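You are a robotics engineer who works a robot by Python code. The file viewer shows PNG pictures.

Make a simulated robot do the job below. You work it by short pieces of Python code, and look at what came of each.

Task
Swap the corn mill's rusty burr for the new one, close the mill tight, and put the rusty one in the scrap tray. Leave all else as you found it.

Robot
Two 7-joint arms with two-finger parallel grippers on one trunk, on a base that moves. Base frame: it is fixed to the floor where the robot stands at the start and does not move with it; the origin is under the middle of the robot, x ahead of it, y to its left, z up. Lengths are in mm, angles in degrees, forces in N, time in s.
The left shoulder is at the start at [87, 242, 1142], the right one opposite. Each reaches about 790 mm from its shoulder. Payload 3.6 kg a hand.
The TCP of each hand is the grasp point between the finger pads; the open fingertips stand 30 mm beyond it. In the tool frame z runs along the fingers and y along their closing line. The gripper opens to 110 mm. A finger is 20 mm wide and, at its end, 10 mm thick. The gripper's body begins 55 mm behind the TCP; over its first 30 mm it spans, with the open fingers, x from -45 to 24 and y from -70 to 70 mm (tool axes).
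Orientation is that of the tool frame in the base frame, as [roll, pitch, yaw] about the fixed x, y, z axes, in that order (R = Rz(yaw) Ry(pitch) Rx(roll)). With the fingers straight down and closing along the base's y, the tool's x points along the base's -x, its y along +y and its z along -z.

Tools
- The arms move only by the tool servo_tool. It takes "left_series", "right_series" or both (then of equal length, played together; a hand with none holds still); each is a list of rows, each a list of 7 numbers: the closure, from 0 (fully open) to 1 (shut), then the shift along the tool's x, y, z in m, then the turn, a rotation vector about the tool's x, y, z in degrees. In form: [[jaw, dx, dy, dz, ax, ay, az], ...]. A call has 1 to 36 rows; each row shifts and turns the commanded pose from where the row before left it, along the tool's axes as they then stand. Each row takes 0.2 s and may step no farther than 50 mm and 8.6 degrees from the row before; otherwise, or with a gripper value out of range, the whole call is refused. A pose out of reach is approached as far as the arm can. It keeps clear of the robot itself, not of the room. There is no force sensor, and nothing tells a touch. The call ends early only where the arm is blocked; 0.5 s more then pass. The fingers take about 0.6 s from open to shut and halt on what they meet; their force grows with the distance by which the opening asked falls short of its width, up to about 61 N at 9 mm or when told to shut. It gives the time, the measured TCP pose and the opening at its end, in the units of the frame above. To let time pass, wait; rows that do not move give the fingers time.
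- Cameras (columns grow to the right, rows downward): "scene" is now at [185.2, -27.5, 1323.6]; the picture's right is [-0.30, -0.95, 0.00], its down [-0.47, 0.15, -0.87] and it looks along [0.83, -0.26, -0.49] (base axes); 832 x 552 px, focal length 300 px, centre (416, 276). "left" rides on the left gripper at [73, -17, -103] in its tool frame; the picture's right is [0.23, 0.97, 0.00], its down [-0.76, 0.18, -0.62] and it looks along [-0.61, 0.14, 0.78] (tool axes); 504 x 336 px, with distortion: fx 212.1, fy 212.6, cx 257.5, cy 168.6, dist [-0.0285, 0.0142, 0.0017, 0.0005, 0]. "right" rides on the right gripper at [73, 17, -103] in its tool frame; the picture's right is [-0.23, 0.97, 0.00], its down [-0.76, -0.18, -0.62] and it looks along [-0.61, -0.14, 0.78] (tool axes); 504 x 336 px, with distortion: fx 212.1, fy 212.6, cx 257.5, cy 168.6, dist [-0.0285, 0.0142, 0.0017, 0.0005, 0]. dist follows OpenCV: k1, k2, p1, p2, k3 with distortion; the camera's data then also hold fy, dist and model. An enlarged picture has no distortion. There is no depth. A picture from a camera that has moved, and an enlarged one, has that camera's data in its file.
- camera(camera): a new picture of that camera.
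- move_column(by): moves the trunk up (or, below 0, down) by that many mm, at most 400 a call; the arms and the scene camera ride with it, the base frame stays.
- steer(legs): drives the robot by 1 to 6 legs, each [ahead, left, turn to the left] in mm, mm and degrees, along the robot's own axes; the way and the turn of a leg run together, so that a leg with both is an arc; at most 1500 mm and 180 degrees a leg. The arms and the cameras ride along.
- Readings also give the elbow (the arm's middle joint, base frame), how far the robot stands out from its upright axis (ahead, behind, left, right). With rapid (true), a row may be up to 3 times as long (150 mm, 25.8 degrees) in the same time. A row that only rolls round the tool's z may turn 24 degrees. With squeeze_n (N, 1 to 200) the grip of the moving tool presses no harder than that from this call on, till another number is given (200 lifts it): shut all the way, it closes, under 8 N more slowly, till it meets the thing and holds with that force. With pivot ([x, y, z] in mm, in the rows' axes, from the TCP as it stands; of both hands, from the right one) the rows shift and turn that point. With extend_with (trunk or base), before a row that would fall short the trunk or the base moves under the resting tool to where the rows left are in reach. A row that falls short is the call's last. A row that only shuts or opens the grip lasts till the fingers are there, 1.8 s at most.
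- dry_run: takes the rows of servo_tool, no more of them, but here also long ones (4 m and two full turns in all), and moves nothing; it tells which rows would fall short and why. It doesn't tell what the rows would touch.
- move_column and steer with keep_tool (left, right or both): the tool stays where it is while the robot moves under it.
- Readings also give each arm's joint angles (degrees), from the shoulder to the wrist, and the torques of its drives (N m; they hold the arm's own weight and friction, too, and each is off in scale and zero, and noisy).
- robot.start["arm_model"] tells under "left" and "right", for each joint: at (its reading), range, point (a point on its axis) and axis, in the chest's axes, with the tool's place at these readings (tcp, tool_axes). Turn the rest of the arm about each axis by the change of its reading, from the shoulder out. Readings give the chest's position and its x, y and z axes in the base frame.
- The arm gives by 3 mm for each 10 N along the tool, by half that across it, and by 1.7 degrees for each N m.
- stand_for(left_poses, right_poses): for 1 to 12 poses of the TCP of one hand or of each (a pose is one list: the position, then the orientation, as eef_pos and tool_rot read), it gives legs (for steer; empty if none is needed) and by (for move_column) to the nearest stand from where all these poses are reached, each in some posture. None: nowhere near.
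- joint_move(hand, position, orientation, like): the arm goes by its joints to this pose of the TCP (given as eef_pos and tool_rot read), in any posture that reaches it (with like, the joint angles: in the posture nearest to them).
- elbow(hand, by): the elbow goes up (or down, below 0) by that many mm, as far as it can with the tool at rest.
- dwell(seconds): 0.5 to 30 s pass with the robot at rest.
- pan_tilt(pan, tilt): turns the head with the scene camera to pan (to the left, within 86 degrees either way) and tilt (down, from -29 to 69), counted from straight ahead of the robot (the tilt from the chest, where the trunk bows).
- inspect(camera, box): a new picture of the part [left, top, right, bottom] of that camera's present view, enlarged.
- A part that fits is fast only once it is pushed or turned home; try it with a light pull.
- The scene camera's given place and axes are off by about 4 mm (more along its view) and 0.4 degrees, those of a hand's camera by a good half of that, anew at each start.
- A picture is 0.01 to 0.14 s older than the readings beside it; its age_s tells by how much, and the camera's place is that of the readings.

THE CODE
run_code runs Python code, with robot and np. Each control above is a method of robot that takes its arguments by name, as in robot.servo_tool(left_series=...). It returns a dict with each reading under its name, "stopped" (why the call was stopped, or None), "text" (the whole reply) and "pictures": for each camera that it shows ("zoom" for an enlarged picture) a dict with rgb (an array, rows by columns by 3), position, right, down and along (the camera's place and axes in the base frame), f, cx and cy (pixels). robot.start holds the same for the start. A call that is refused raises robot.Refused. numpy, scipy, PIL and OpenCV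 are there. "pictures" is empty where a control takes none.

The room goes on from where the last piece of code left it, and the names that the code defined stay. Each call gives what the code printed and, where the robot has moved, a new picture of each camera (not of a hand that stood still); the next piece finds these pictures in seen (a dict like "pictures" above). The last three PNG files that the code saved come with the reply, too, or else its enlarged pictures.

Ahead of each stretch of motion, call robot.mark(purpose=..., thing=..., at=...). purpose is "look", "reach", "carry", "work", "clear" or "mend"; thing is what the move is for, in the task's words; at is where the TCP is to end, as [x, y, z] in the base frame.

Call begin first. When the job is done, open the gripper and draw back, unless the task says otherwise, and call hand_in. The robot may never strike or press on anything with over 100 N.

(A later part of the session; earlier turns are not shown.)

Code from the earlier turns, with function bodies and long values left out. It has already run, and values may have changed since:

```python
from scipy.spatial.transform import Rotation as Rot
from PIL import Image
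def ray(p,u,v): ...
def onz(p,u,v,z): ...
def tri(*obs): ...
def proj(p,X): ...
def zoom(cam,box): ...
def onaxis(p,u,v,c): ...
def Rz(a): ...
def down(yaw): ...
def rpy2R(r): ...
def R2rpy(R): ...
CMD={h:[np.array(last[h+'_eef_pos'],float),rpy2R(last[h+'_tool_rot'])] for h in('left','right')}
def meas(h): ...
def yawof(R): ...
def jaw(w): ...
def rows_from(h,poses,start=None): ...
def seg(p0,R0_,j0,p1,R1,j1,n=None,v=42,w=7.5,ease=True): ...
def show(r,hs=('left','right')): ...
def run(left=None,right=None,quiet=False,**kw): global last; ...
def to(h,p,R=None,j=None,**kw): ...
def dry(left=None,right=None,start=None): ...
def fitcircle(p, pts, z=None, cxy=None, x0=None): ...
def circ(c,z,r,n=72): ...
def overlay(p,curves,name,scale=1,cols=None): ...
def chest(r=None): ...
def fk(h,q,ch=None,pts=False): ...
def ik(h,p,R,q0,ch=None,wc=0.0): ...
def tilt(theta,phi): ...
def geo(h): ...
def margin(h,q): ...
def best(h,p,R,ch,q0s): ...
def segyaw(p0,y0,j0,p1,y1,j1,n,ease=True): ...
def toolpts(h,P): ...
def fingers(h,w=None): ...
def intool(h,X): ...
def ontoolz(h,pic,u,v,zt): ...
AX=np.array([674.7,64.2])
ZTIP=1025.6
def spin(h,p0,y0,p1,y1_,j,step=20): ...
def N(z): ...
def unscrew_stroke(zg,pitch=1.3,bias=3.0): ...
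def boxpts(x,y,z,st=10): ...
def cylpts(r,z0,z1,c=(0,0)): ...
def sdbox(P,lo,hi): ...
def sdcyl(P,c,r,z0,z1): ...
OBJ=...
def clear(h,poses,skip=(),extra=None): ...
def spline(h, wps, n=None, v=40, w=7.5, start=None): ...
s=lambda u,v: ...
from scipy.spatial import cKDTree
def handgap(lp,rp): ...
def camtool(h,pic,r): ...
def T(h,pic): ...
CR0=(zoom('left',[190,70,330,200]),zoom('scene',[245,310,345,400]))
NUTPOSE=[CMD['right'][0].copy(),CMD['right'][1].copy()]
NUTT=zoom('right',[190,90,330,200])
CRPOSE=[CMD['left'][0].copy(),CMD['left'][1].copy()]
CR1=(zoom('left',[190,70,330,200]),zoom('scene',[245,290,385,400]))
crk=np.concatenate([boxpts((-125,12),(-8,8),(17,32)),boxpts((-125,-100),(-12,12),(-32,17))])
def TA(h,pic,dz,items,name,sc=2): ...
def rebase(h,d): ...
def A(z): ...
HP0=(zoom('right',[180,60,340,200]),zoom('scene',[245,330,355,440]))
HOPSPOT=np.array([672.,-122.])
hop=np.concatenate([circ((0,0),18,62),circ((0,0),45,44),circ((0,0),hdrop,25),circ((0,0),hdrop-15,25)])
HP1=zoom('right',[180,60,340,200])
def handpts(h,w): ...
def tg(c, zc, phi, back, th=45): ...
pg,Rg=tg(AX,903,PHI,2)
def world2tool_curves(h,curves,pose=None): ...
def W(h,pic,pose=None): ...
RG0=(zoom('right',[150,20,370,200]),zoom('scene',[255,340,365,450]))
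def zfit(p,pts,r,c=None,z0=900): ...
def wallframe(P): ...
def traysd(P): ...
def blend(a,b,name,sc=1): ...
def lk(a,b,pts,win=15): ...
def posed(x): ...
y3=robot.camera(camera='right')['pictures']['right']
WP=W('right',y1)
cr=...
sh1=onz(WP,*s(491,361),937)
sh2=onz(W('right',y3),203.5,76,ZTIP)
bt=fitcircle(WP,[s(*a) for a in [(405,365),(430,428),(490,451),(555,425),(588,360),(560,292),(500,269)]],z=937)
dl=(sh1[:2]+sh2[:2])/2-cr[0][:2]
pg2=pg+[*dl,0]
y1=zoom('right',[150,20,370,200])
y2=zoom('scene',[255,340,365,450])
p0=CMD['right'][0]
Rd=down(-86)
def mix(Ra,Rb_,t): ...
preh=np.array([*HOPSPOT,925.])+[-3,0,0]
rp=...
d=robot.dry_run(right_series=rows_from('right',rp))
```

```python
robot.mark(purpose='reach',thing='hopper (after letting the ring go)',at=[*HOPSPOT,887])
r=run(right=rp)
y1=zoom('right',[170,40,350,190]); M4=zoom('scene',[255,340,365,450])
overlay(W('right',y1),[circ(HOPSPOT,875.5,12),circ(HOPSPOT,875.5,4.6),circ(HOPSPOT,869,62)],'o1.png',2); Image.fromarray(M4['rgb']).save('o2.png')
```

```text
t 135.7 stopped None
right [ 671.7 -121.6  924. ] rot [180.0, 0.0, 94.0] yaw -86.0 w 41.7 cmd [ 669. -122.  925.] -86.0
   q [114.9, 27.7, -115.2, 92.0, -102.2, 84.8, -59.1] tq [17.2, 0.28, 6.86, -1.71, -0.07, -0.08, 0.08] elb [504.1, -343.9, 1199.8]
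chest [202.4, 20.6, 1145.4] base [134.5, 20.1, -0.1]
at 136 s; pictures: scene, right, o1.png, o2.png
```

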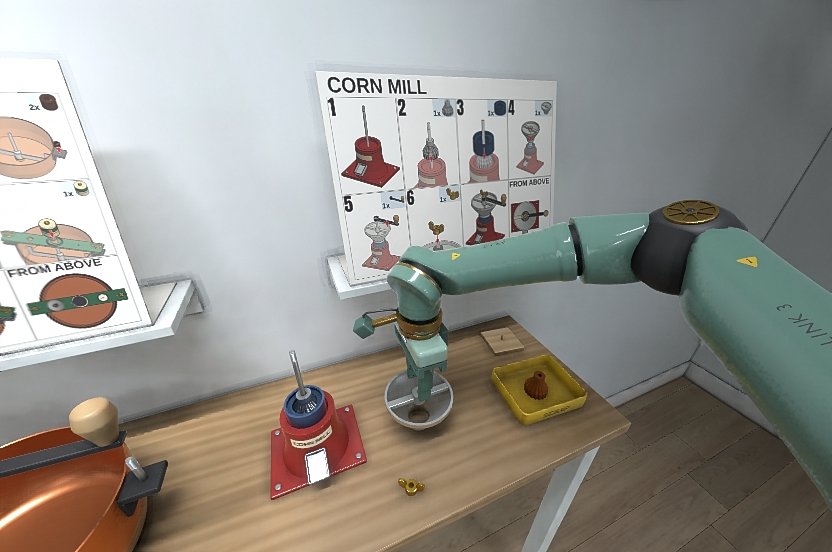

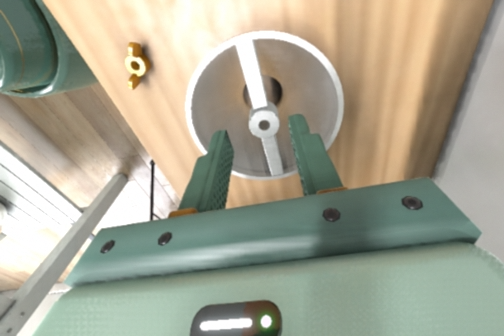

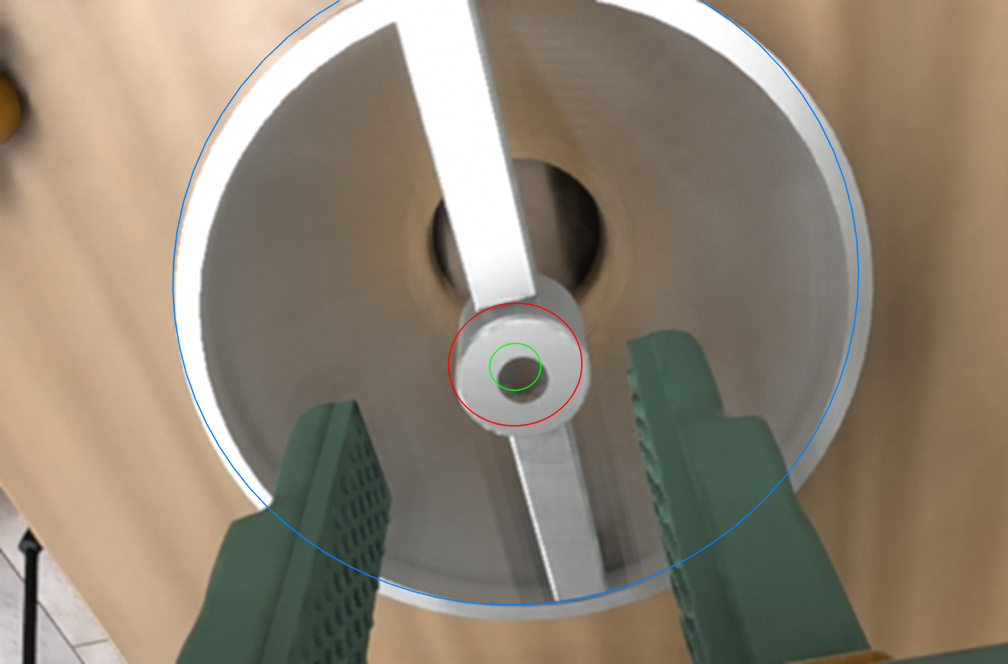

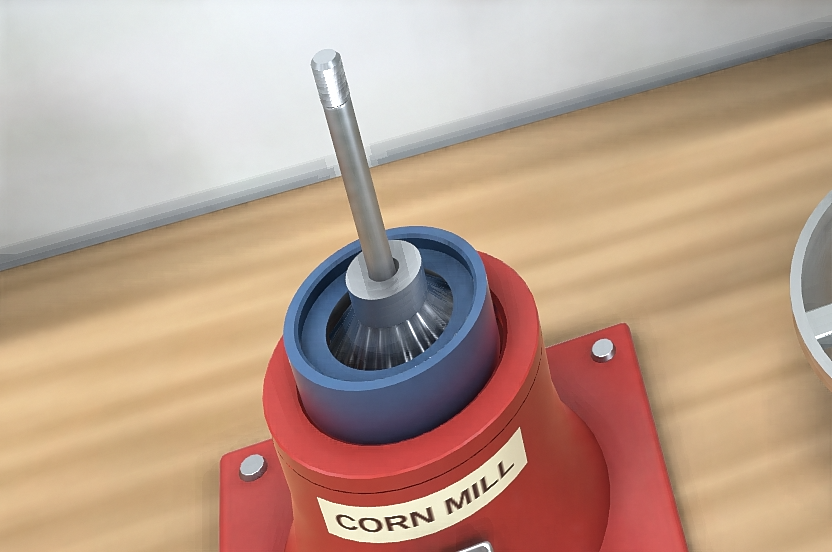

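```python
WP=W('right',y1)
rimp=[s(*a) for a in [(175,290),(195,405),(265,510),(420,606),(520,618),(640,600),(800,480),(858,380),(873,280),(850,150),(780,55),(240,105)]]
for z in (874,875.5,877): print(z,onz(WP,*s(523,380),z),fitcircle(WP,rimp,z=z-6.4)[0])
print('earlier in hand',onz(T('right',HP1),251,217,11.1), fitcircle(T('right',HP1),[(24,170),(50,60),(85,12),(60,250),(115,305),(400,300),(455,240),(483,150),(460,50)],z=17.5)[0])
hc=onz(WP,*s(523,380),875.5)[:2]
ph_=np.array([*hc,886.6])
rp=spline('right',[(ph_+[0,0,22],Rd,jaw(40)),(ph_,Rd,jaw(36))],n=5)+[(ph_,Rd,1.0)]
r=run(right=rp,squeeze_n=50)
HP2=zoom('right',[180,60,340,200]); blend(HP1,HP2,'o1.png',2)
```

```text
874 [ 672.9 -125.6  874. ] [ 673.2 -125.4   64.2]
875.5 [ 673.  -124.8  875.5] [ 673.3 -124.6   63.6]
877 [ 673.1 -124.1  877. ] [ 673.3 -123.9   63. ]
earlier in hand [-1.4  0.1 11.1] [-0.1  1.5 62.7]
t 138.0 stopped None
right [ 673.3 -124.7  885.3] rot [-179.9, 0.0, 94.0] yaw -86.0 w 22.4 cmd [ 673.  -124.8  886.6] -86.0
   q [110.4, 27.2, -116.2, 89.9, -103.9, 81.1, -58.2] tq [17.99, -0.29, 7.06, -1.3, 0.09, 0.03, 0.04] elb [508.0, -342.4, 1177.9]
chest [202.5, 20.6, 1145.4] base [134.5, 20.1, -0.1]
at 138 s; pictures: scene, right, o1.png
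```

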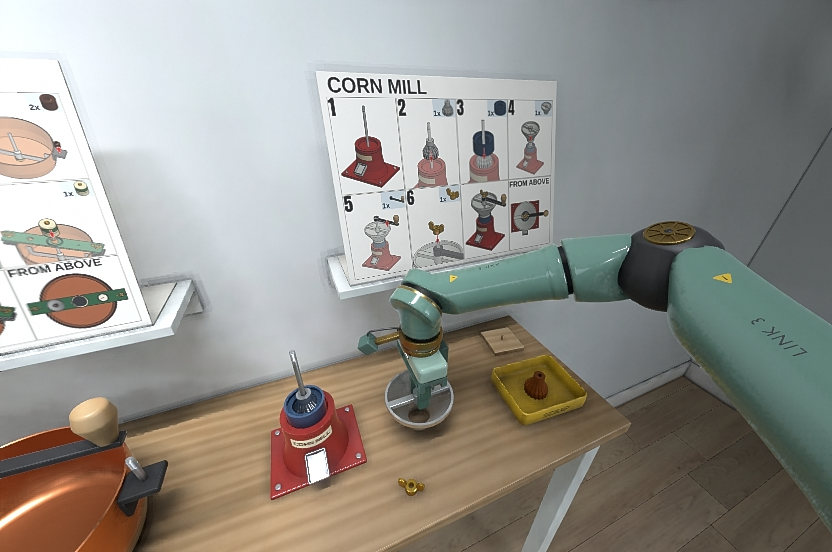

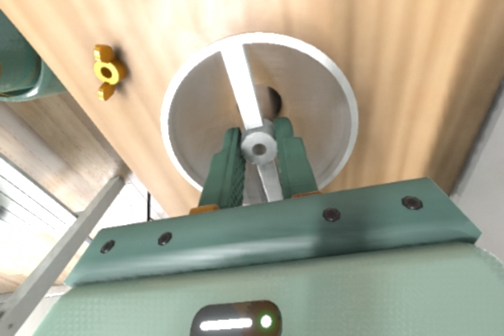

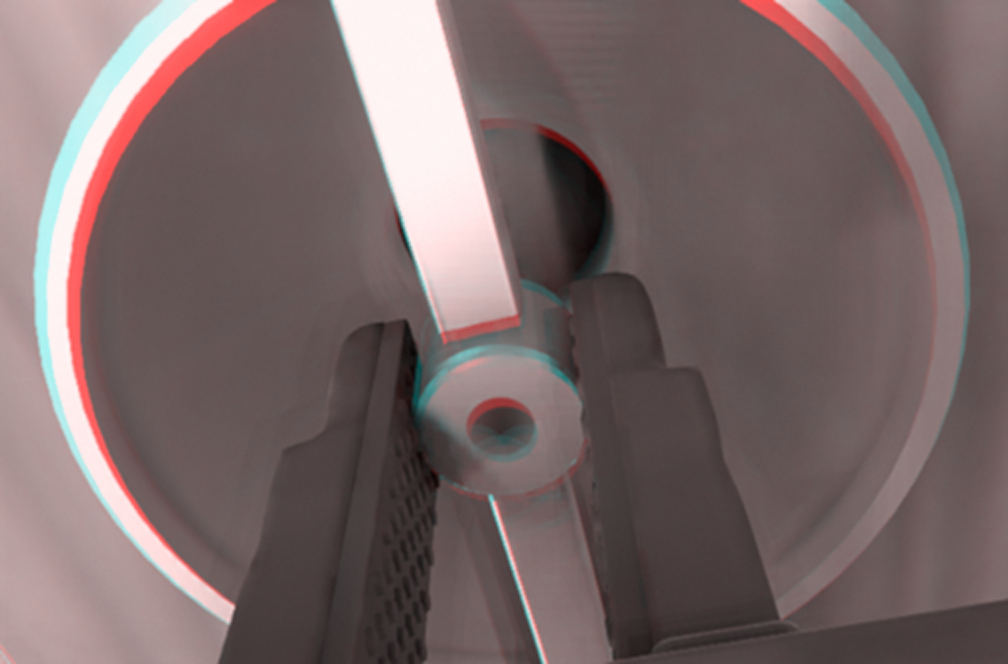

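```python
rp2=[(18,170),(45,55),(75,10),(55,250),(115,308),(400,302),(457,240),(485,140),(462,50)]
for z in (14.5,15.5,16.5): print(z,fitcircle(T('right',HP2),rp2,z=z)[0],onz(T('right',HP2),251,212.5,z-6.4))
HOFF=onz(T('right',HP2),251,212.5,9.4); print(HOFF)
hxy=AX-(Rd@np.array([HOFF[0],HOFF[1],0]))[:2]
del OBJ['hopperT']
p0=CMD['right'][0]
rp=spline('right',[(p0+[-6,0,35],Rd,1),([652,-105,1010],Rd,1),([652,-50,1105],Rd,1),([668,25,1128],Rd,1),([*hxy,1120],Rd,1)])
rp+=seg(rp[-1][0],Rd,1,[*hxy,1068],Rd,1,n=4)
clear('right',rp,extra=hop)
d=robot.dry_run(right_series=rows_from('right',rp)); print(d['text'],len(rp))
print([(a[0].round().tolist(),round(float(OBJ['shaft'](hop@a[1].T+a[0]).min()))) for a in rp[5:16]])
```

```text
14.5 [ 2.   1.3 62.1] [2.  0.9 8.1]
15.5 [ 1.4  1.2 62.6] [1.3 0.7 9.1]
16.5 [ 0.7  1.1 63.1] [ 0.7  0.6 10.1]
[1.1 0.7 9.4]
right clearance<35: {'Bledge': (14.1, 1), 'Bposter': (8.3, 9), 'Xtable': (20.3, 0), 'Xledge': (25.7, 5), 'Xposter': (28.5, 8), 'Xshaft': (14.0, 9), 'Fshaft': (13.5, 14)}
every row is in reach 15
[([652.0, -74.0, 1079.0], 82), ([652.0, -50.0, 1105.0], 77), ([657.0, -19.0, 1120.0], 56), ([666.0, 15.0, 1127.0], 26), ([671.0, 42.0, 1126.0], 14), ([674.0, 63.0, 1120.0], 21), ([674.0, 63.0, 1110.0], 20), ([674.0, 63.0, 1094.0], 20), ([674.0, 63.0, 1078.0], 20), ([674.0, 63.0, 1068.0], 20)]
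at 138 s; pictures: scene
```

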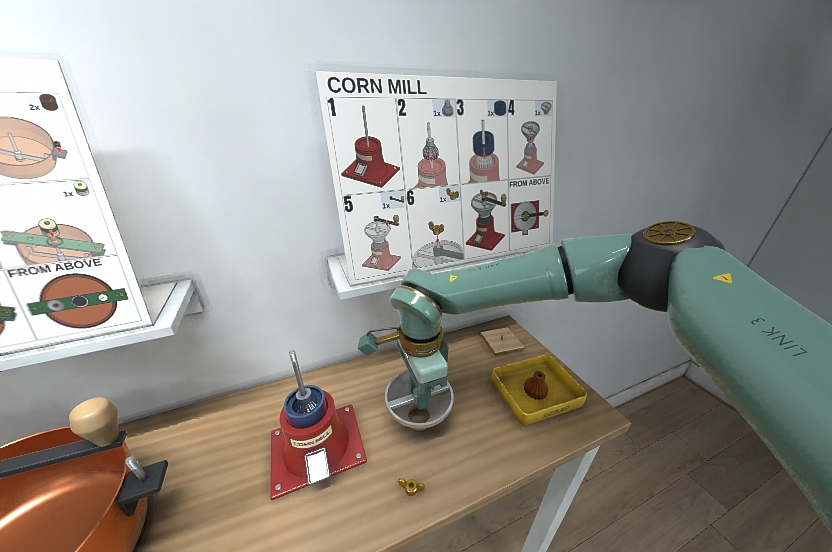

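```python
robot.mark(purpose='carry',thing='hopper (back on the mill)',at=[*hxy,1004])
r=run(right=rp)
y1=zoom('right',[190,50,330,190]); y2=zoom('scene',[235,295,355,400]); y3=robot.camera(camera='right')['pictures']['right']
overlay(W('right',y1),[circ(AX,1068-9.4,4.6),circ(AX,ZTIP,2.7),circ(AX,1007,4),circ(AX,937,11.1),circ(AX,923.5,30.3)],'o1.png',2); Image.fromarray(y2['rgb']).save('o2.png')
```

```text
t 141.6 stopped None
right [ 675.5   63.  1067.2] rot [-179.8, 0.0, 94.0] yaw -86.0 w 22.4 cmd [ 674.1   63.  1068. ] -86.0
   q [125.1, -3.7, -107.5, 61.0, -92.4, 104.5, -67.0] tq [18.55, 4.2, 6.04, -3.85, 0.0, 0.05, 0.02] elb [508.7, -175.3, 1263.1]
chest [202.5, 20.7, 1145.4] base [134.5, 20.1, -0.1]
at 142 s; pictures: scene, right, o1.png, o2.png
```

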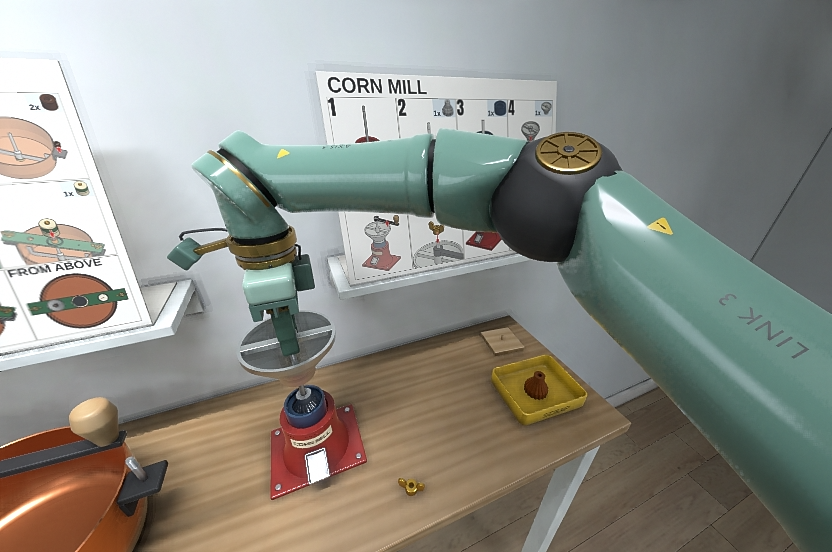

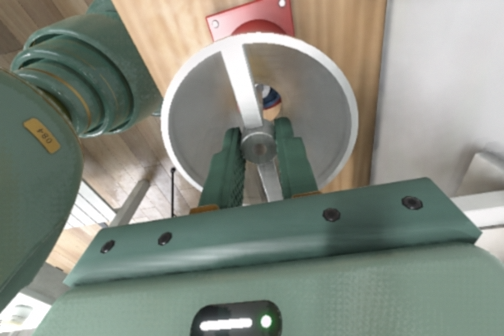

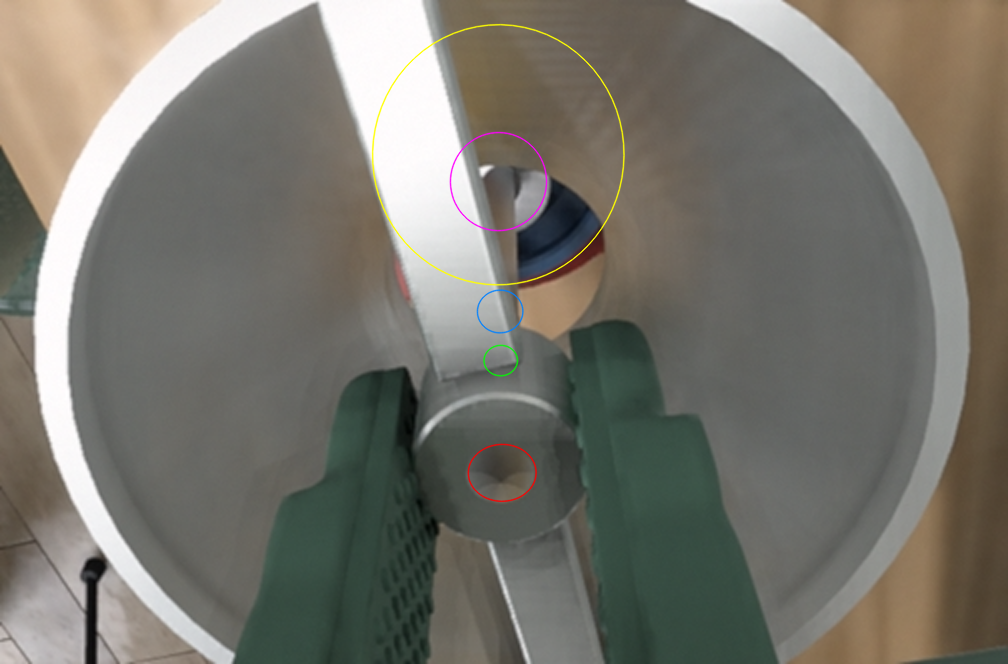

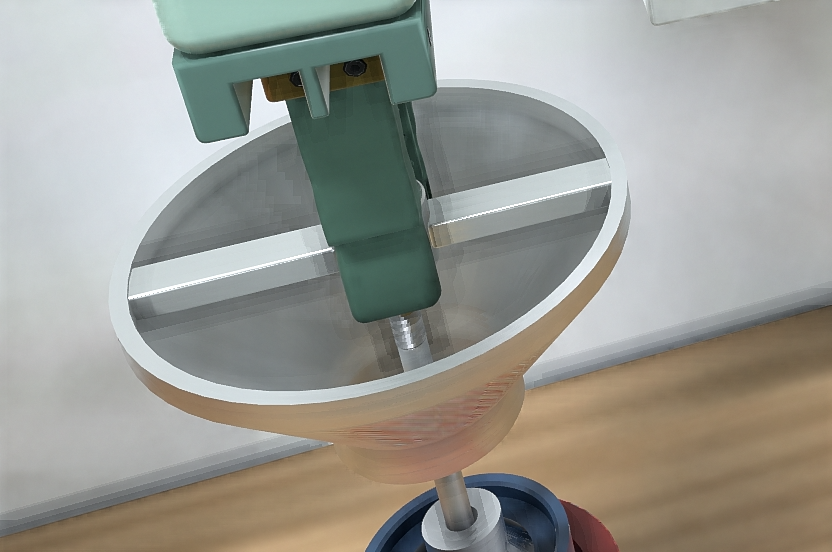

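```python
rimq=[(108,305),(125,240),(180,172),(250,128),(480,79),(560,95),(610,135),(628,185),(605,255),(540,322),(440,380),(300,404),(200,393),(135,355)]
print('shaft',onaxis(y2,411,345,AX),onaxis(y2,452,490,AX))
for z in (1050,1051.5,1053): print(z,fitcircle(y2,rimq,z=z))
print('neck',[fitcircle(y2,[(332,445),(360,475),(410,484),(470,468),(510,432),(524,395)],z=z)[0] for z in (982,983.5)])
print('ref seated', fitcircle(HP0[1],[(164,280),(180,222),(230,158),(470,58),(560,76),(600,108),(618,160),(596,228),(535,292),(440,350),(340,374),(240,360),(182,322)],z=988),onaxis(HP0[1],428,310,AX))
```

```text
shaft [ 674.6   64.7 1007.9] [674.7  64.2 950.3]
1050 (array([677.1,  64.5,  63.3]), np.float64(1.986416850414436))
1051.5 (array([675.2,  64.1,  63. ]), np.float64(1.9755264068277967))
1053 (array([673.2,  63.7,  62.6]), np.float64(1.9646359631889823))
neck [array([674.8,  64.3,  25.4]), array([673.2,  63.9,  25.3])]
ref seated (array([677.5,  64.3,  61.1]), np.float64(1.853933762484374)) [674.6  64.8 942.7]
at 142 s; pictures: none, as the robot has not moved
```

```python
hxy=hxy+[-0.4,0.3]
rp=[(np.array([*hxy,1062.]),Rd,1.0)]+seg([*hxy,1062],Rd,1,[*hxy,1046],Rd,1,n=4,ease=False)
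r=run(right=rp)
y1=zoom('right',[190,50,330,190]); y2=zoom('scene',[235,295,355,400])
```

```text
t 142.9 stopped None
right [ 673.8   64.2 1043.1] rot [-179.9, 0.1, 94.0] yaw -86.0 w 22.4 cmd [ 673.7   63.3 1046. ] -86.0
   q [122.8, -3.2, -107.7, 63.2, -93.2, 101.6, -64.1] tq [18.15, 3.67, 6.09, -3.22, 0.06, -0.05, 0.06] elb [512.1, -177.0, 1250.8]
chest [202.6, 20.7, 1145.4] base [134.5, 20.1, -0.1]
at 143 s; pictures: scene, right, 269_zoom.png, 270_zoom.png
```

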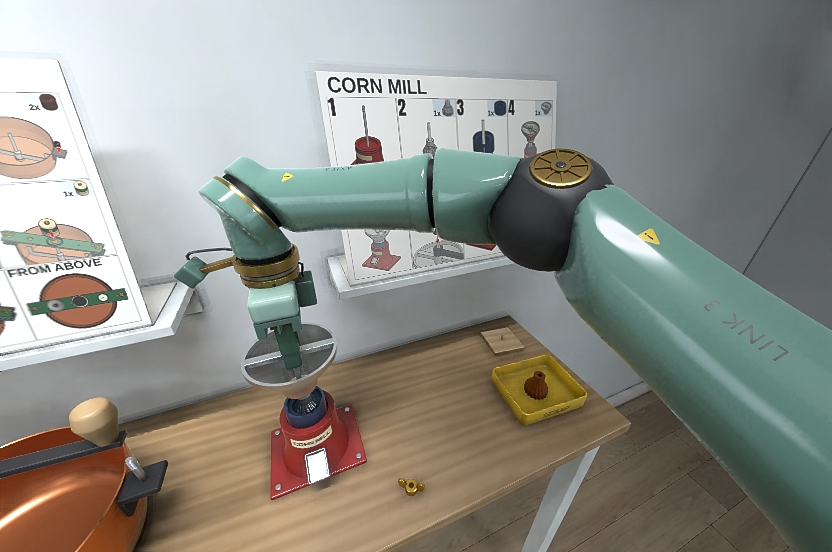

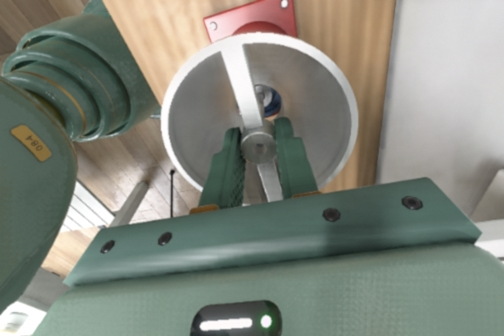

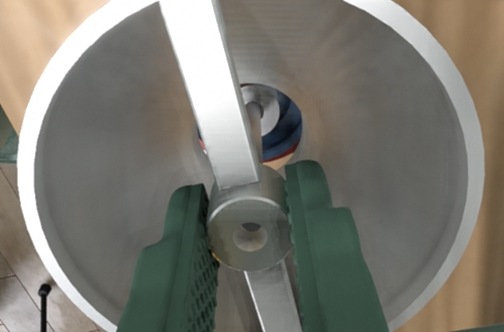

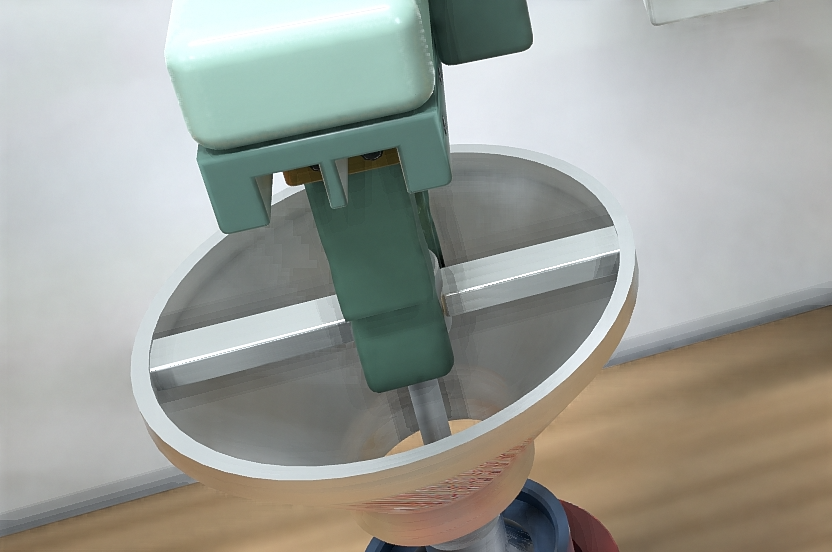

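```python
rp=to('right',[*hxy,1011],n=4); rp+=seg(rp[-1][0],Rd,1,[*hxy,1003],Rd,1,n=3,ease=False)
r=run(right=rp)
y1=zoom('right',[180,60,340,200]); y2=zoom('scene',[245,330,355,440])
blend(HP0[1],y2,'o1.png'); Image.fromarray(y2['rgb']).save('o2.png'); Image.fromarray(y1['rgb']).save('o3.png')
```

```text
t 144.6 stopped None
right [ 673.4   63.  1004.7] rot [-180.0, 0.0, 94.1] yaw -85.9 w 22.4 cmd [ 673.7   63.3 1003. ] -86.0
   q [118.7, -2.6, -108.6, 65.7, -94.8, 96.8, -60.2] tq [15.73, 1.79, 5.43, -2.53, 0.25, 0.22, -0.04] elb [522.4, -181.1, 1231.1]
chest [202.4, 20.8, 1145.5] base [134.5, 20.1, -0.1]
at 145 s; pictures: scene, right, o1.png, o2.png, o3.png
```

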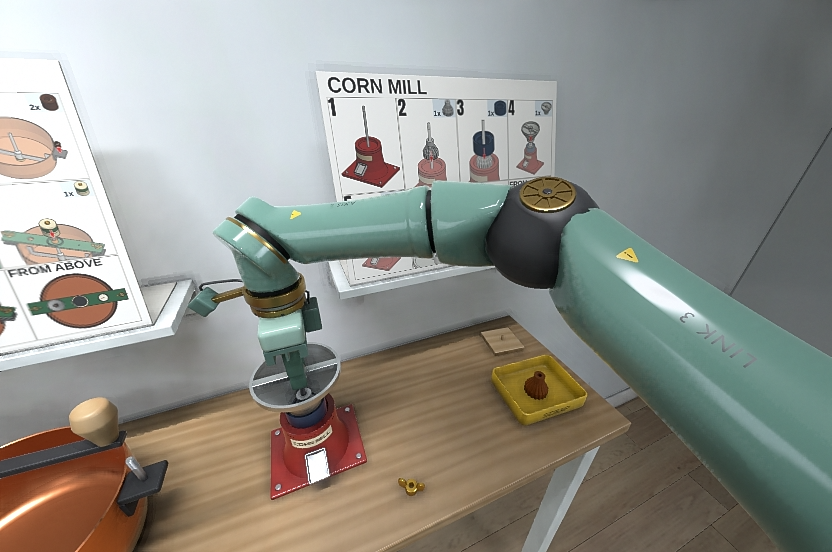

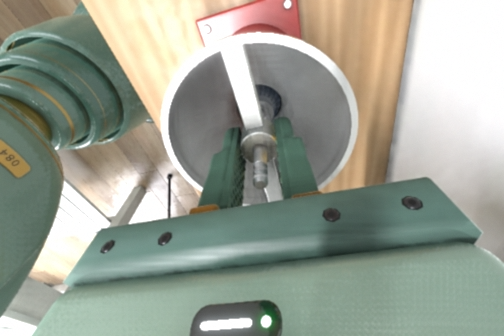

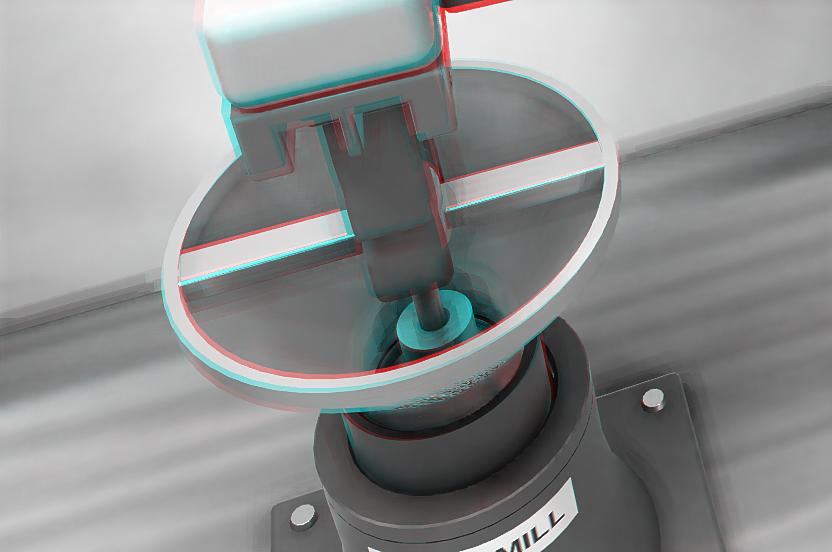

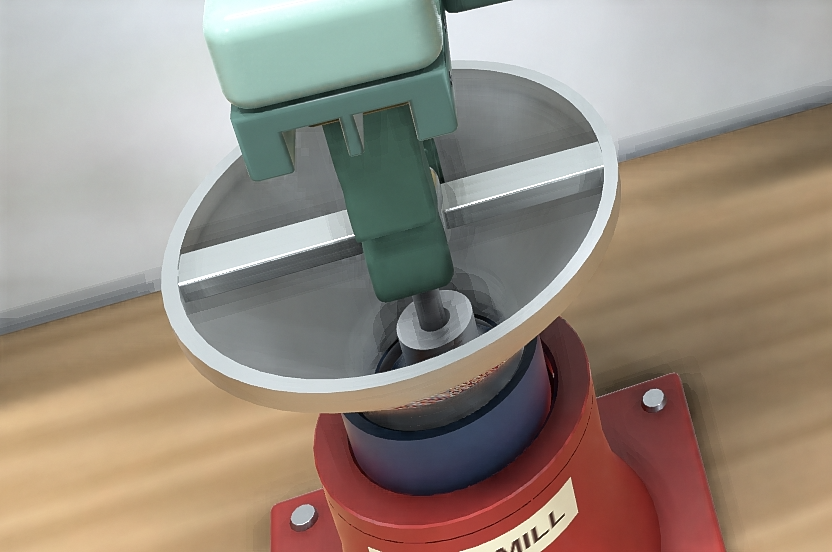

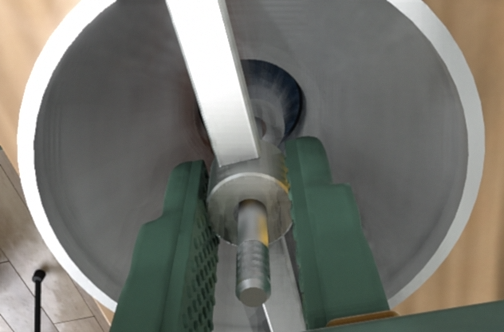

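```python
OBJ['hopper']=lambda P:np.minimum(sdcyl(P,AX,62.5,975,989),sdcyl(P,AX,45,925,995))
WN=W('right',NUTT,(NUTPOSE[0],NUTPOSE[1]))
wa,wb=onz(WN,282,100,823),onz(WN,227,235,823); nc=onz(WN,251,165,814.3); print(wa,wb,nc)
wyaw=np.degrees(np.arctan2(*(wa-wb)[[1,0]])); print('wing direction',wyaw)
NY=wyaw-180; print('hand yaw',NY)
Rn_=down(NY); pren=np.array([nc[0],nc[1],866.])
p0=CMD['right'][0]
rp=[(p0,Rd,jaw(42))]+seg(p0,Rd,jaw(42),[p0[0],p0[1],1062],Rd,jaw(42),n=3)
rp+=spline('right',[([625,-15,1062],down(-90),jaw(42)),([565,-75,1000],down(-100),jaw(42)),([nc[0],nc[1],915],Rn_,jaw(42)),(pren,Rn_,jaw(42))],start=rp[-1])
hov=CRPOSE[0]+[0,0,45]
lp=[(CMD['left'][0],CMD['left'][1],1.0)]*8+spline('left',[([635,150,1092],down(-86),1),(hov,CRPOSE[1],1)],n=12)
n=max(len(lp),len(rp)); print(len(lp),len(rp)); lp+=[lp[-1]]*(n-len(lp)); rp+=[rp[-1]]*(n-len(rp))
clear('right',rp[2:]); clear('left',lp,extra=crk); handgap(lp,rp); clear('right',[(np.array([nc[0],nc[1],832.5]),Rn_,jaw(40))])
print([round(float(cKDTree(crk@a[1].T+a[0]).query(np.concatenate(handpts('right',44))@b[1].T+b[0])[0].min())) for a,b in zip(lp,rp)])
d=robot.dry_run(left_series=rows_from('left',lp),right_series=rows_from('right',rp)); print(d['text'])
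```

```text
[567.2 -55.1 823. ] [550.8 -86.  823. ] [558.2 -74.  814.3]
wing direction 62.147973383997666
hand yaw -117.85202661600233
20 16
right clearance<35: {'Fshaft': (10.5, 2), 'Fhopper': (19.7, 0), 'Bposter': (15.8, 2), 'Bhopper': (5.9, 17), 'Fnut': (10.0, 13)}
left clearance<35: {'Bledge2': (34.7, 14), 'Xshaft': (15.2, 19), 'Fshaft': (17.4, 19), 'Bposter': (25.1, 19)}
gap [116, 108, 101, 99, 109, 125, 145, 166, 177, 184, 179, 175, 164, 141, 124, 113, 94, 76, 61, 50]
right clearance<35: {'Ftable': (1.5, 0), 'Fnut': (-2.4, 0), 'Bhopper': (20.5, 0)}
[109, 109, 111, 114, 114, 117, 123, 132, 127, 122, 108, 90, 71, 57, 57, 62, 54, 51, 52, 54]
every row is in reach
at 145 s; pictures: scene
```

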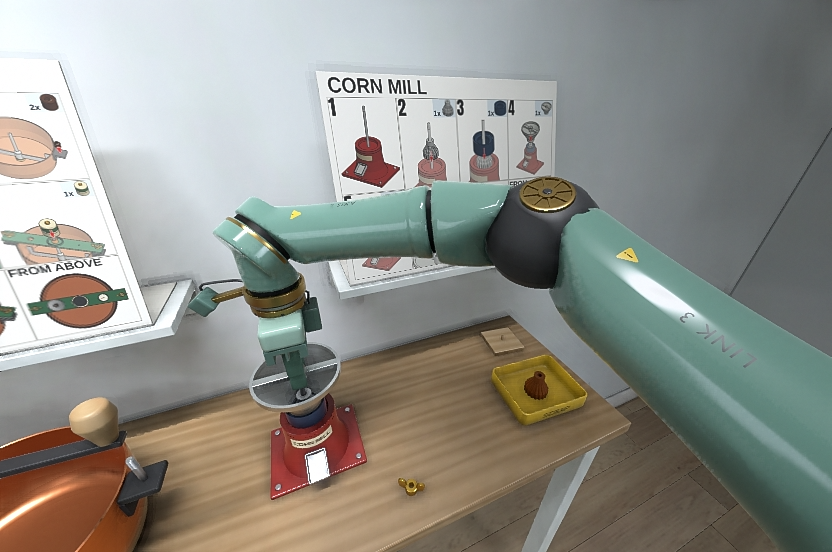

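```python
NY=-98; Rn_=down(NY)
rp=[(p0,Rd,jaw(42))]+seg(p0,Rd,jaw(42),[p0[0],p0[1],1062],Rd,jaw(42),n=3)
rp+=spline('right',[([625,-15,1062],down(-86),jaw(42)),([562,-78,1000],down(-88),jaw(42)),([nc[0]-3,nc[1]-3,915],down(-92),jaw(44)),(pren+[0,0,-6],Rn_,jaw(46))],start=rp[-1])
rp+=[rp[-1]]*(len(lp)-len(rp))
clear('right',rp[2:]); handgap(lp,rp)
mn=min(OBJ['hopper'](handpts('right',44)[1]@a[1].T+a[0]).min() for a in rp[4:]); print(mn)
d=robot.dry_run(left_series=rows_from('left',lp),right_series=rows_from('right',rp)); print(d['text'])
if mn>12 and 'every row' in d['text']:
    robot.mark(purpose='carry',thing='crank (back over the shaft, while the right hand reaches for the wing nut)',at=list(hov))
    r=run(left=lp,right=rp)
    CR2=(zoom('left',[190,70,330,200]),zoom('scene',[245,290,385,400])); y1=zoom('right',[190,70,330,180])
    blend(CR1[0],CR2[0],'o1.png',2); blend(CR1[1],CR2[1],'o2.png'); overlay(W('right',y1),[circ(nc,814.3,9.4),circ(nc,814.3,4)],'o3.png',2)
```

```text
right clearance<35: {'Fshaft': (11.5, 2), 'Fhopper': (19.7, 0), 'Bposter': (17.3, 2), 'Fnut': (4.0, 11), 'Bhopper': (9.2, 11), 'Ftable': (29.0, 11)}
gap [116, 108, 101, 99, 112, 132, 156, 185, 200, 198, 197, 195, 176, 160, 137, 117, 98, 79, 63, 53]
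9.2294289883653
every row is in reach
at 145 s; pictures: scene
```

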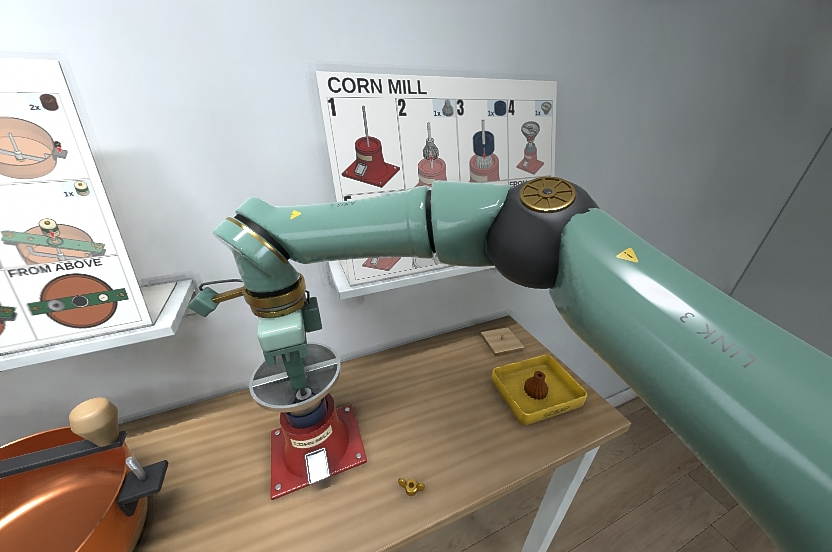

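```python
rp=[(p0,Rd,jaw(42))]+seg(p0,Rd,jaw(42),[p0[0],p0[1],1062],Rd,jaw(42),n=3)
rp+=spline('right',[([625,-15,1062],down(-86),jaw(42)),([560,-80,1000],down(-86),jaw(42)),([nc[0]-4,nc[1]-4,915],down(-86),jaw(44)),(pren+[-2,-2,-8],down(-88),jaw(48))],start=rp[-1],n=10)
rp+=[rp[-1]]*(len(lp)-len(rp))
clear('right',rp[2:]); handgap(lp,rp)
mn=min(OBJ['hopper'](handpts('right',44)[1]@a[1].T+a[0]).min() for a in rp[4:]); print(mn)
d=robot.dry_run(left_series=rows_from('left',lp),right_series=rows_from('right',rp)); print(d['text'])
if mn>12 and 'every row' in d['text']:
    robot.mark(purpose='carry',thing='crank (back over the shaft, while the right hand reaches for the wing nut)',at=list(hov))
    r=run(left=lp,right=rp)
    CR2=(zoom('left',[190,70,330,200]),zoom('scene',[245,290,385,400])); y1=zoom('right',[190,70,330,180])
    blend(CR1[0],CR2[0],'o1.png',2); blend(CR1[1],CR2[1],'o2.png'); overlay(W('right',y1),[circ(nc,814.3,9.4),circ(nc,814.3,4)],'o3.png',2)
```

```text
right clearance<35: {'Fshaft': (10.8, 2), 'Fhopper': (19.7, 0), 'Bposter': (16.1, 2), 'Fnut': (2.1, 17), 'Bhopper': (23.9, 12), 'Ftable': (27.0, 12)}
gap [116, 108, 101, 99, 110, 128, 150, 175, 189, 193, 185, 185, 171, 153, 140, 120, 101, 82, 67, 56]
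23.931516427636467
every row is in reach
t 149.3 stopped None
left [ 673.5   64.9 1072.8] rot [179.9, -0.3, 94.0] yaw -86.0 w 22.1 cmd [ 673.6   67.  1072.1] -86.0
   q [111.9, 13.7, -83.4, 77.3, 143.2, -126.6, 23.9] tq [17.73, 0.4, 6.51, -0.59, -0.04, 0.07, 0.12] elb [527.0, 307.1, 1203.1]
right [557.2 -76.  858.3] rot [179.8, 0.0, 92.0] yaw -88.0 w 47.4 cmd [556.2 -76.  858. ] -88.0
   q [109.6, 25.8, -117.8, 114.3, -114.5, 76.6, -26.3] tq [14.68, 1.09, 6.52, -0.87, 0.03, -0.04, 0.02] elb [513.5, -329.9, 1171.3]
chest [204.0, 19.4, 1143.1] base [134.5, 20.1, -0.1]
at 149 s; pictures: scene, right, left, o1.png, o2.png, o3.png
```

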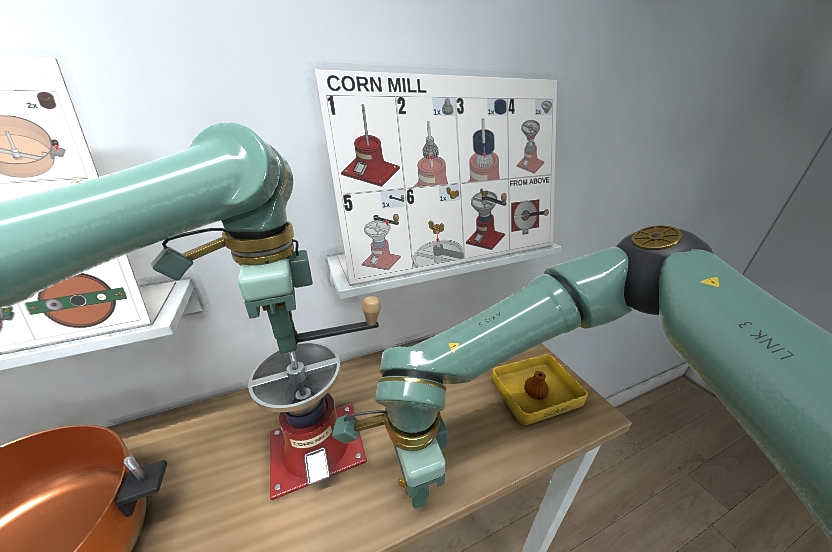

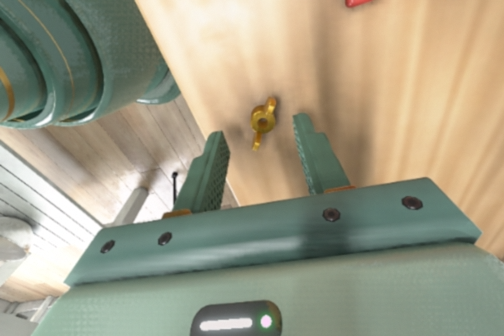

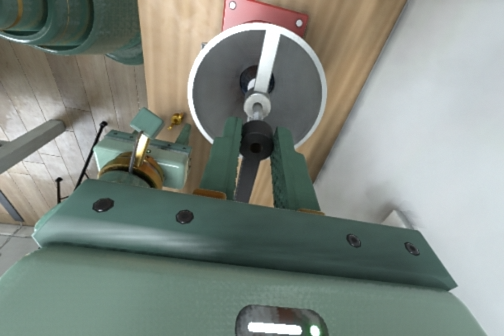

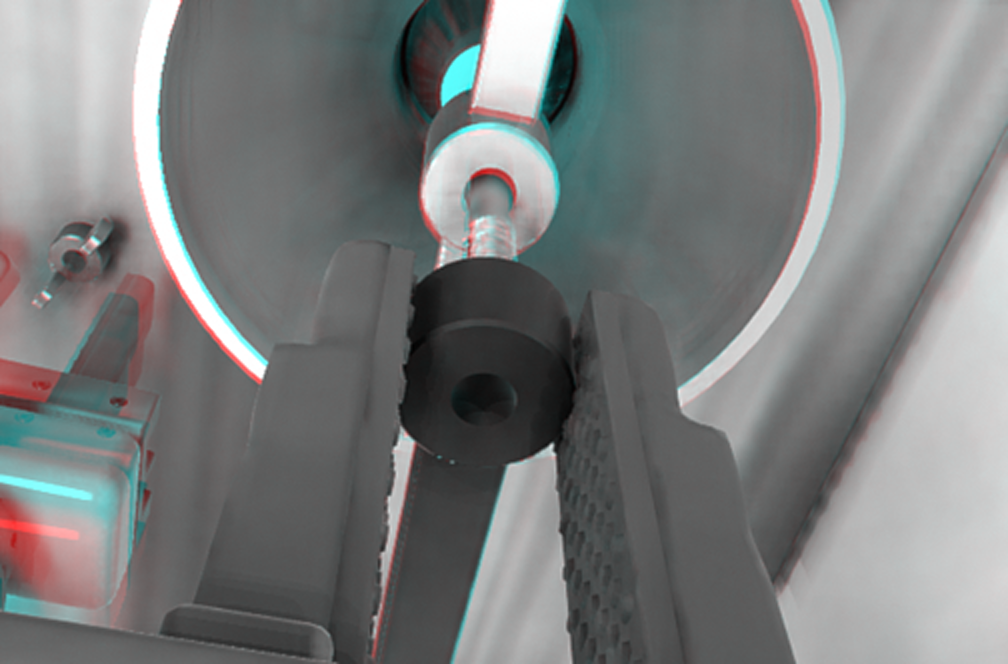

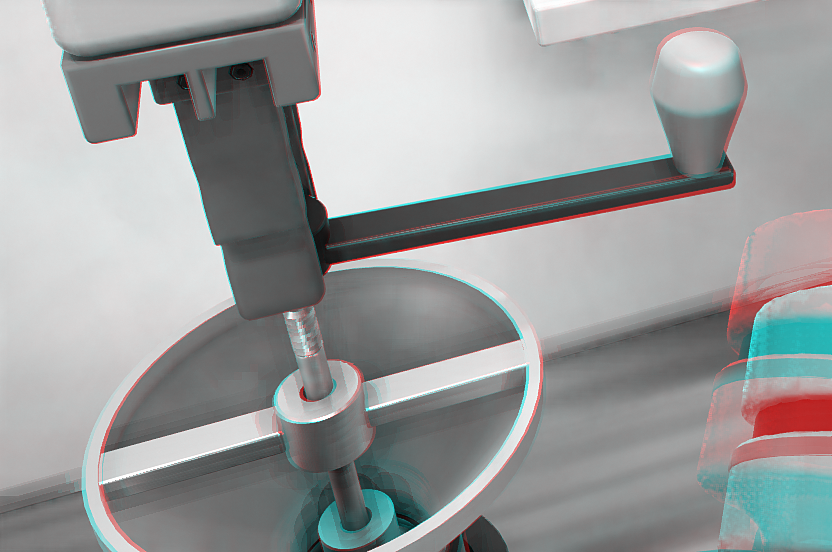

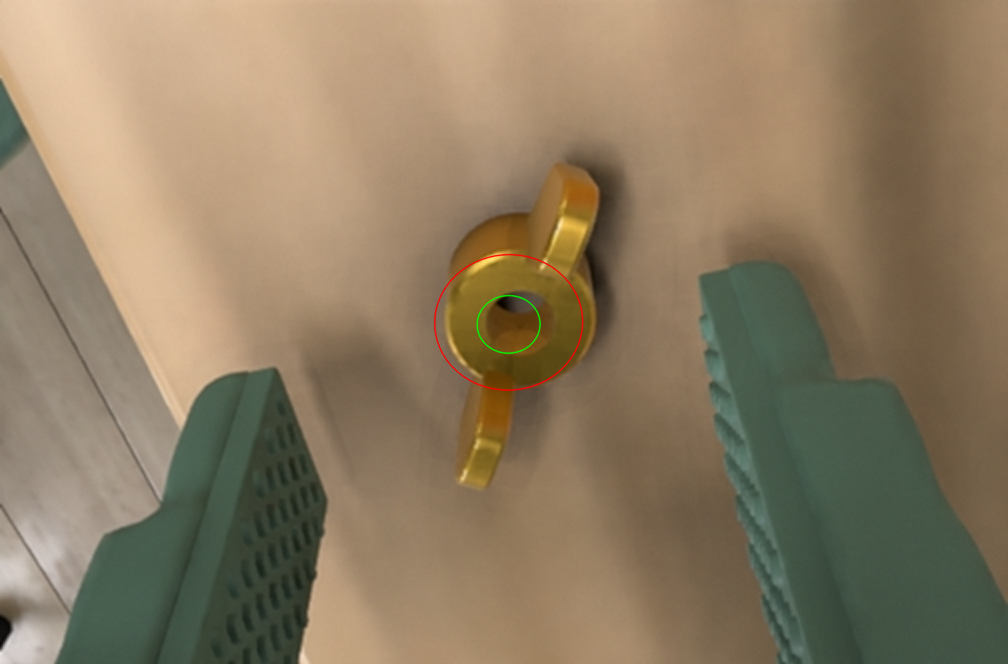

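```python
TL=T('left',CR2[0]); hole=onz(TL,*s(485,398),16.6); shf=onz(TL,*s(490,195),77.6); print(hole,shf)
nc2=onz(W('right',y1),*s(520,321),814.3); print(nc2)
dl=CRPOSE[1]@np.array([*(shf-hole)[:2],0]); print(dl)
cxy=hov[:2]+0.5*dl[:2]
lp=[(np.array([*cxy,1065.]),CRPOSE[1],1.0)]+seg([*cxy,1065],CRPOSE[1],1,[*cxy,1049],CRPOSE[1],1,n=4,ease=False)
pnut=np.array([nc2[0],nc2[1],833.5])
rp=spline('right',[(pnut+[0,0,12],down(-91),jaw(44)),(pnut,down(-99),jaw(36))],n=5)
print(len(lp),len(rp)); clear('right',rp)
robot.mark(purpose='carry',thing='crank (on to the shaft, while the right hand reaches for the wing nut)',at=list(CRPOSE[0]))
r=run(left=lp,right=rp)
y2=zoom('left',[190,70,330,200]); y3=zoom('scene',[245,290,385,400]); y1=zoom('right',[190,90,330,200])
```

```text
[-2.4  0.2 16.6] [ 0.5  0.1 77.6]
[559.7 -73.9 814.3]
[-0.3  2.9  0. ]
5 5
right clearance<35: {'Ftable': (2.5, 4), 'Fnut': (-5.9, 4), 'Bhopper': (18.1, 1)}
t 151.5 stopped None
left [ 673.7   68.  1059.8] rot [179.4, 0.1, 94.1] yaw -85.9 w 22.1 cmd [ 673.4   68.4 1049. ] -86.0
   q [108.6, 14.7, -81.5, 79.1, 139.7, -126.3, 24.3] tq [9.96, -0.85, 1.33, 0.43, 0.5, -0.03, 0.04] elb [531.4, 312.3, 1187.9]
right [560.2 -73.4 833. ] rot [-180.0, 0.1, 81.1] yaw -98.9 w 36.3 cmd [559.7 -73.9 833.5] -99.0
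   q [105.1, 24.9, -117.8, 111.2, -117.3, 76.0, -15.7] tq [14.64, 1.02, 6.34, -0.65, 0.04, -0.05, 0.0] elb [516.7, -330.3, 1149.1]
chest [203.4, 20.0, 1145.0] base [134.5, 20.1, -0.1]
at 152 s; pictures: scene, right, left, 287_zoom.png, 288_zoom.png, 289_zoom.png
```

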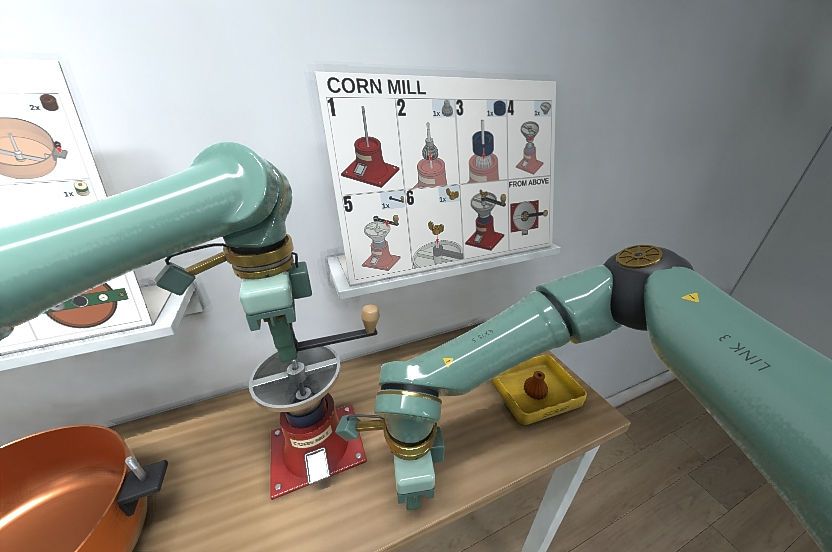

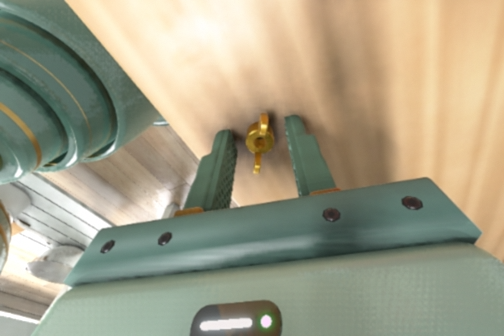

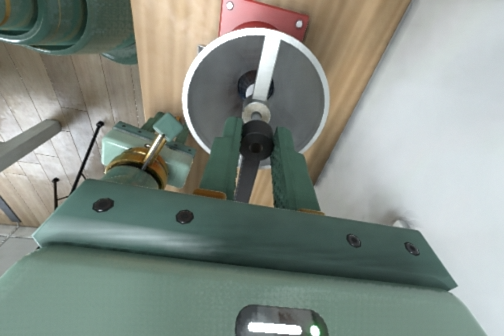

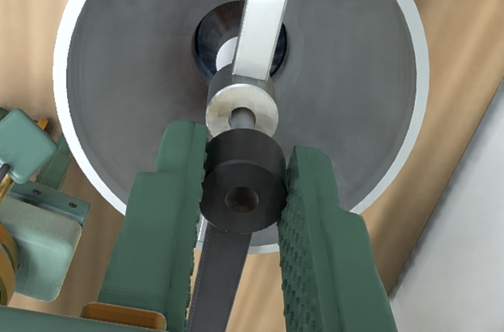

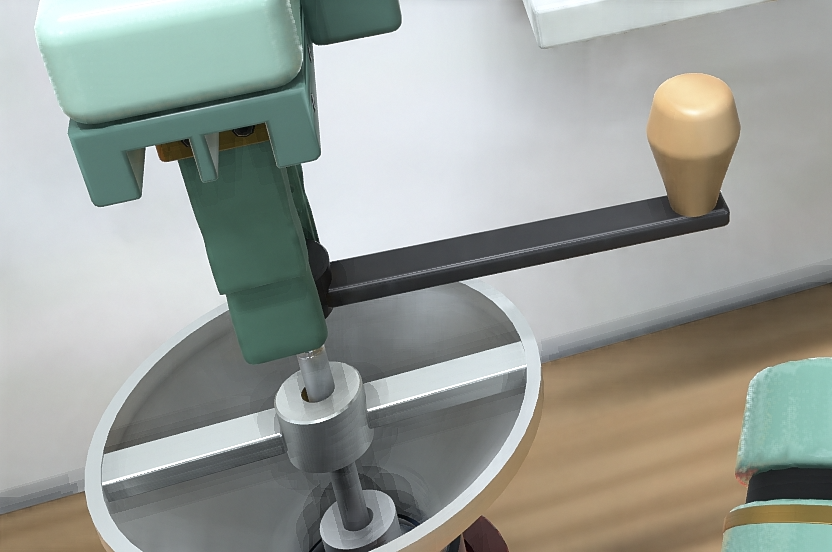

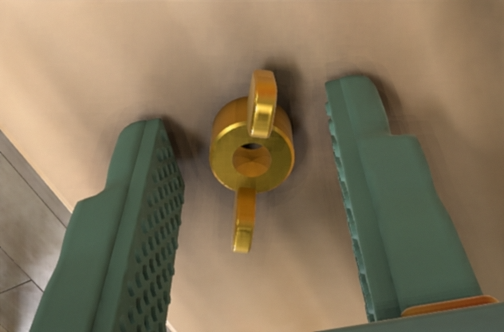

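```python
def fpos(pic,a,b,z): 
    A_,B_=onz(pic,*a,z),onz(pic,*b,z); return (A_+B_)/2
ra=fpos(CR0[1],(367,415),(463,395),998.5); print('on shaft',ra,onaxis(CR0[1],450,470,AX))
for z in (1029.5,1031,1032.5): print(z,'now',fpos(y3,(245,360),(328,343),z),onaxis(y3,316,380,AX))
for z in (1042,1043.5): print(z,'hover ref',fpos(CR1[1],(238,315),(324,298),z),onaxis(CR1[1],316,380,AX))
# arm/hub junction and the knob
for nm,pic,uv,z in (('on',CR0[1],(466,328),1006.5),('now',y3,(331,289),1039),('ref',CR1[1],(326,247),1051.5)): print(nm,onz(pic,*uv,z))
print('shaft in tool when on',onz(T('left',CR0[0]),243,232,1.0),'hole',onz(TL,*s(485,398),16.8))
c1=zoom('left',[232,92,285,165]); c2=zoom('scene',[272,335,322,378])
```

```text
on shaft [652.9  63.9 998.5] [674.6  64.9 953.4]
1029.5 now [ 652.7   65.5 1029.5] [674.6  64.9 997.3]
1031 now [ 651.    65.1 1031. ] [674.6  64.9 997.3]
1032.5 now [ 649.3   64.8 1032.5] [674.6  64.9 997.3]
1042 hover ref [ 656.    64.4 1042. ] [674.6  64.8 997.1]
1043.5 hover ref [ 654.2   64.  1043.5] [674.6  64.8 997.1]
on [ 665.4   51.8 1006.5]
now [ 663.    52.9 1039. ]
ref [ 665.    51.8 1051.5]
shaft in tool when on [-1.9  0.4  1. ] hole [-2.6  0.2 16.8]
at 152 s; pictures: 291_zoom.png, 292_zoom.png
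```

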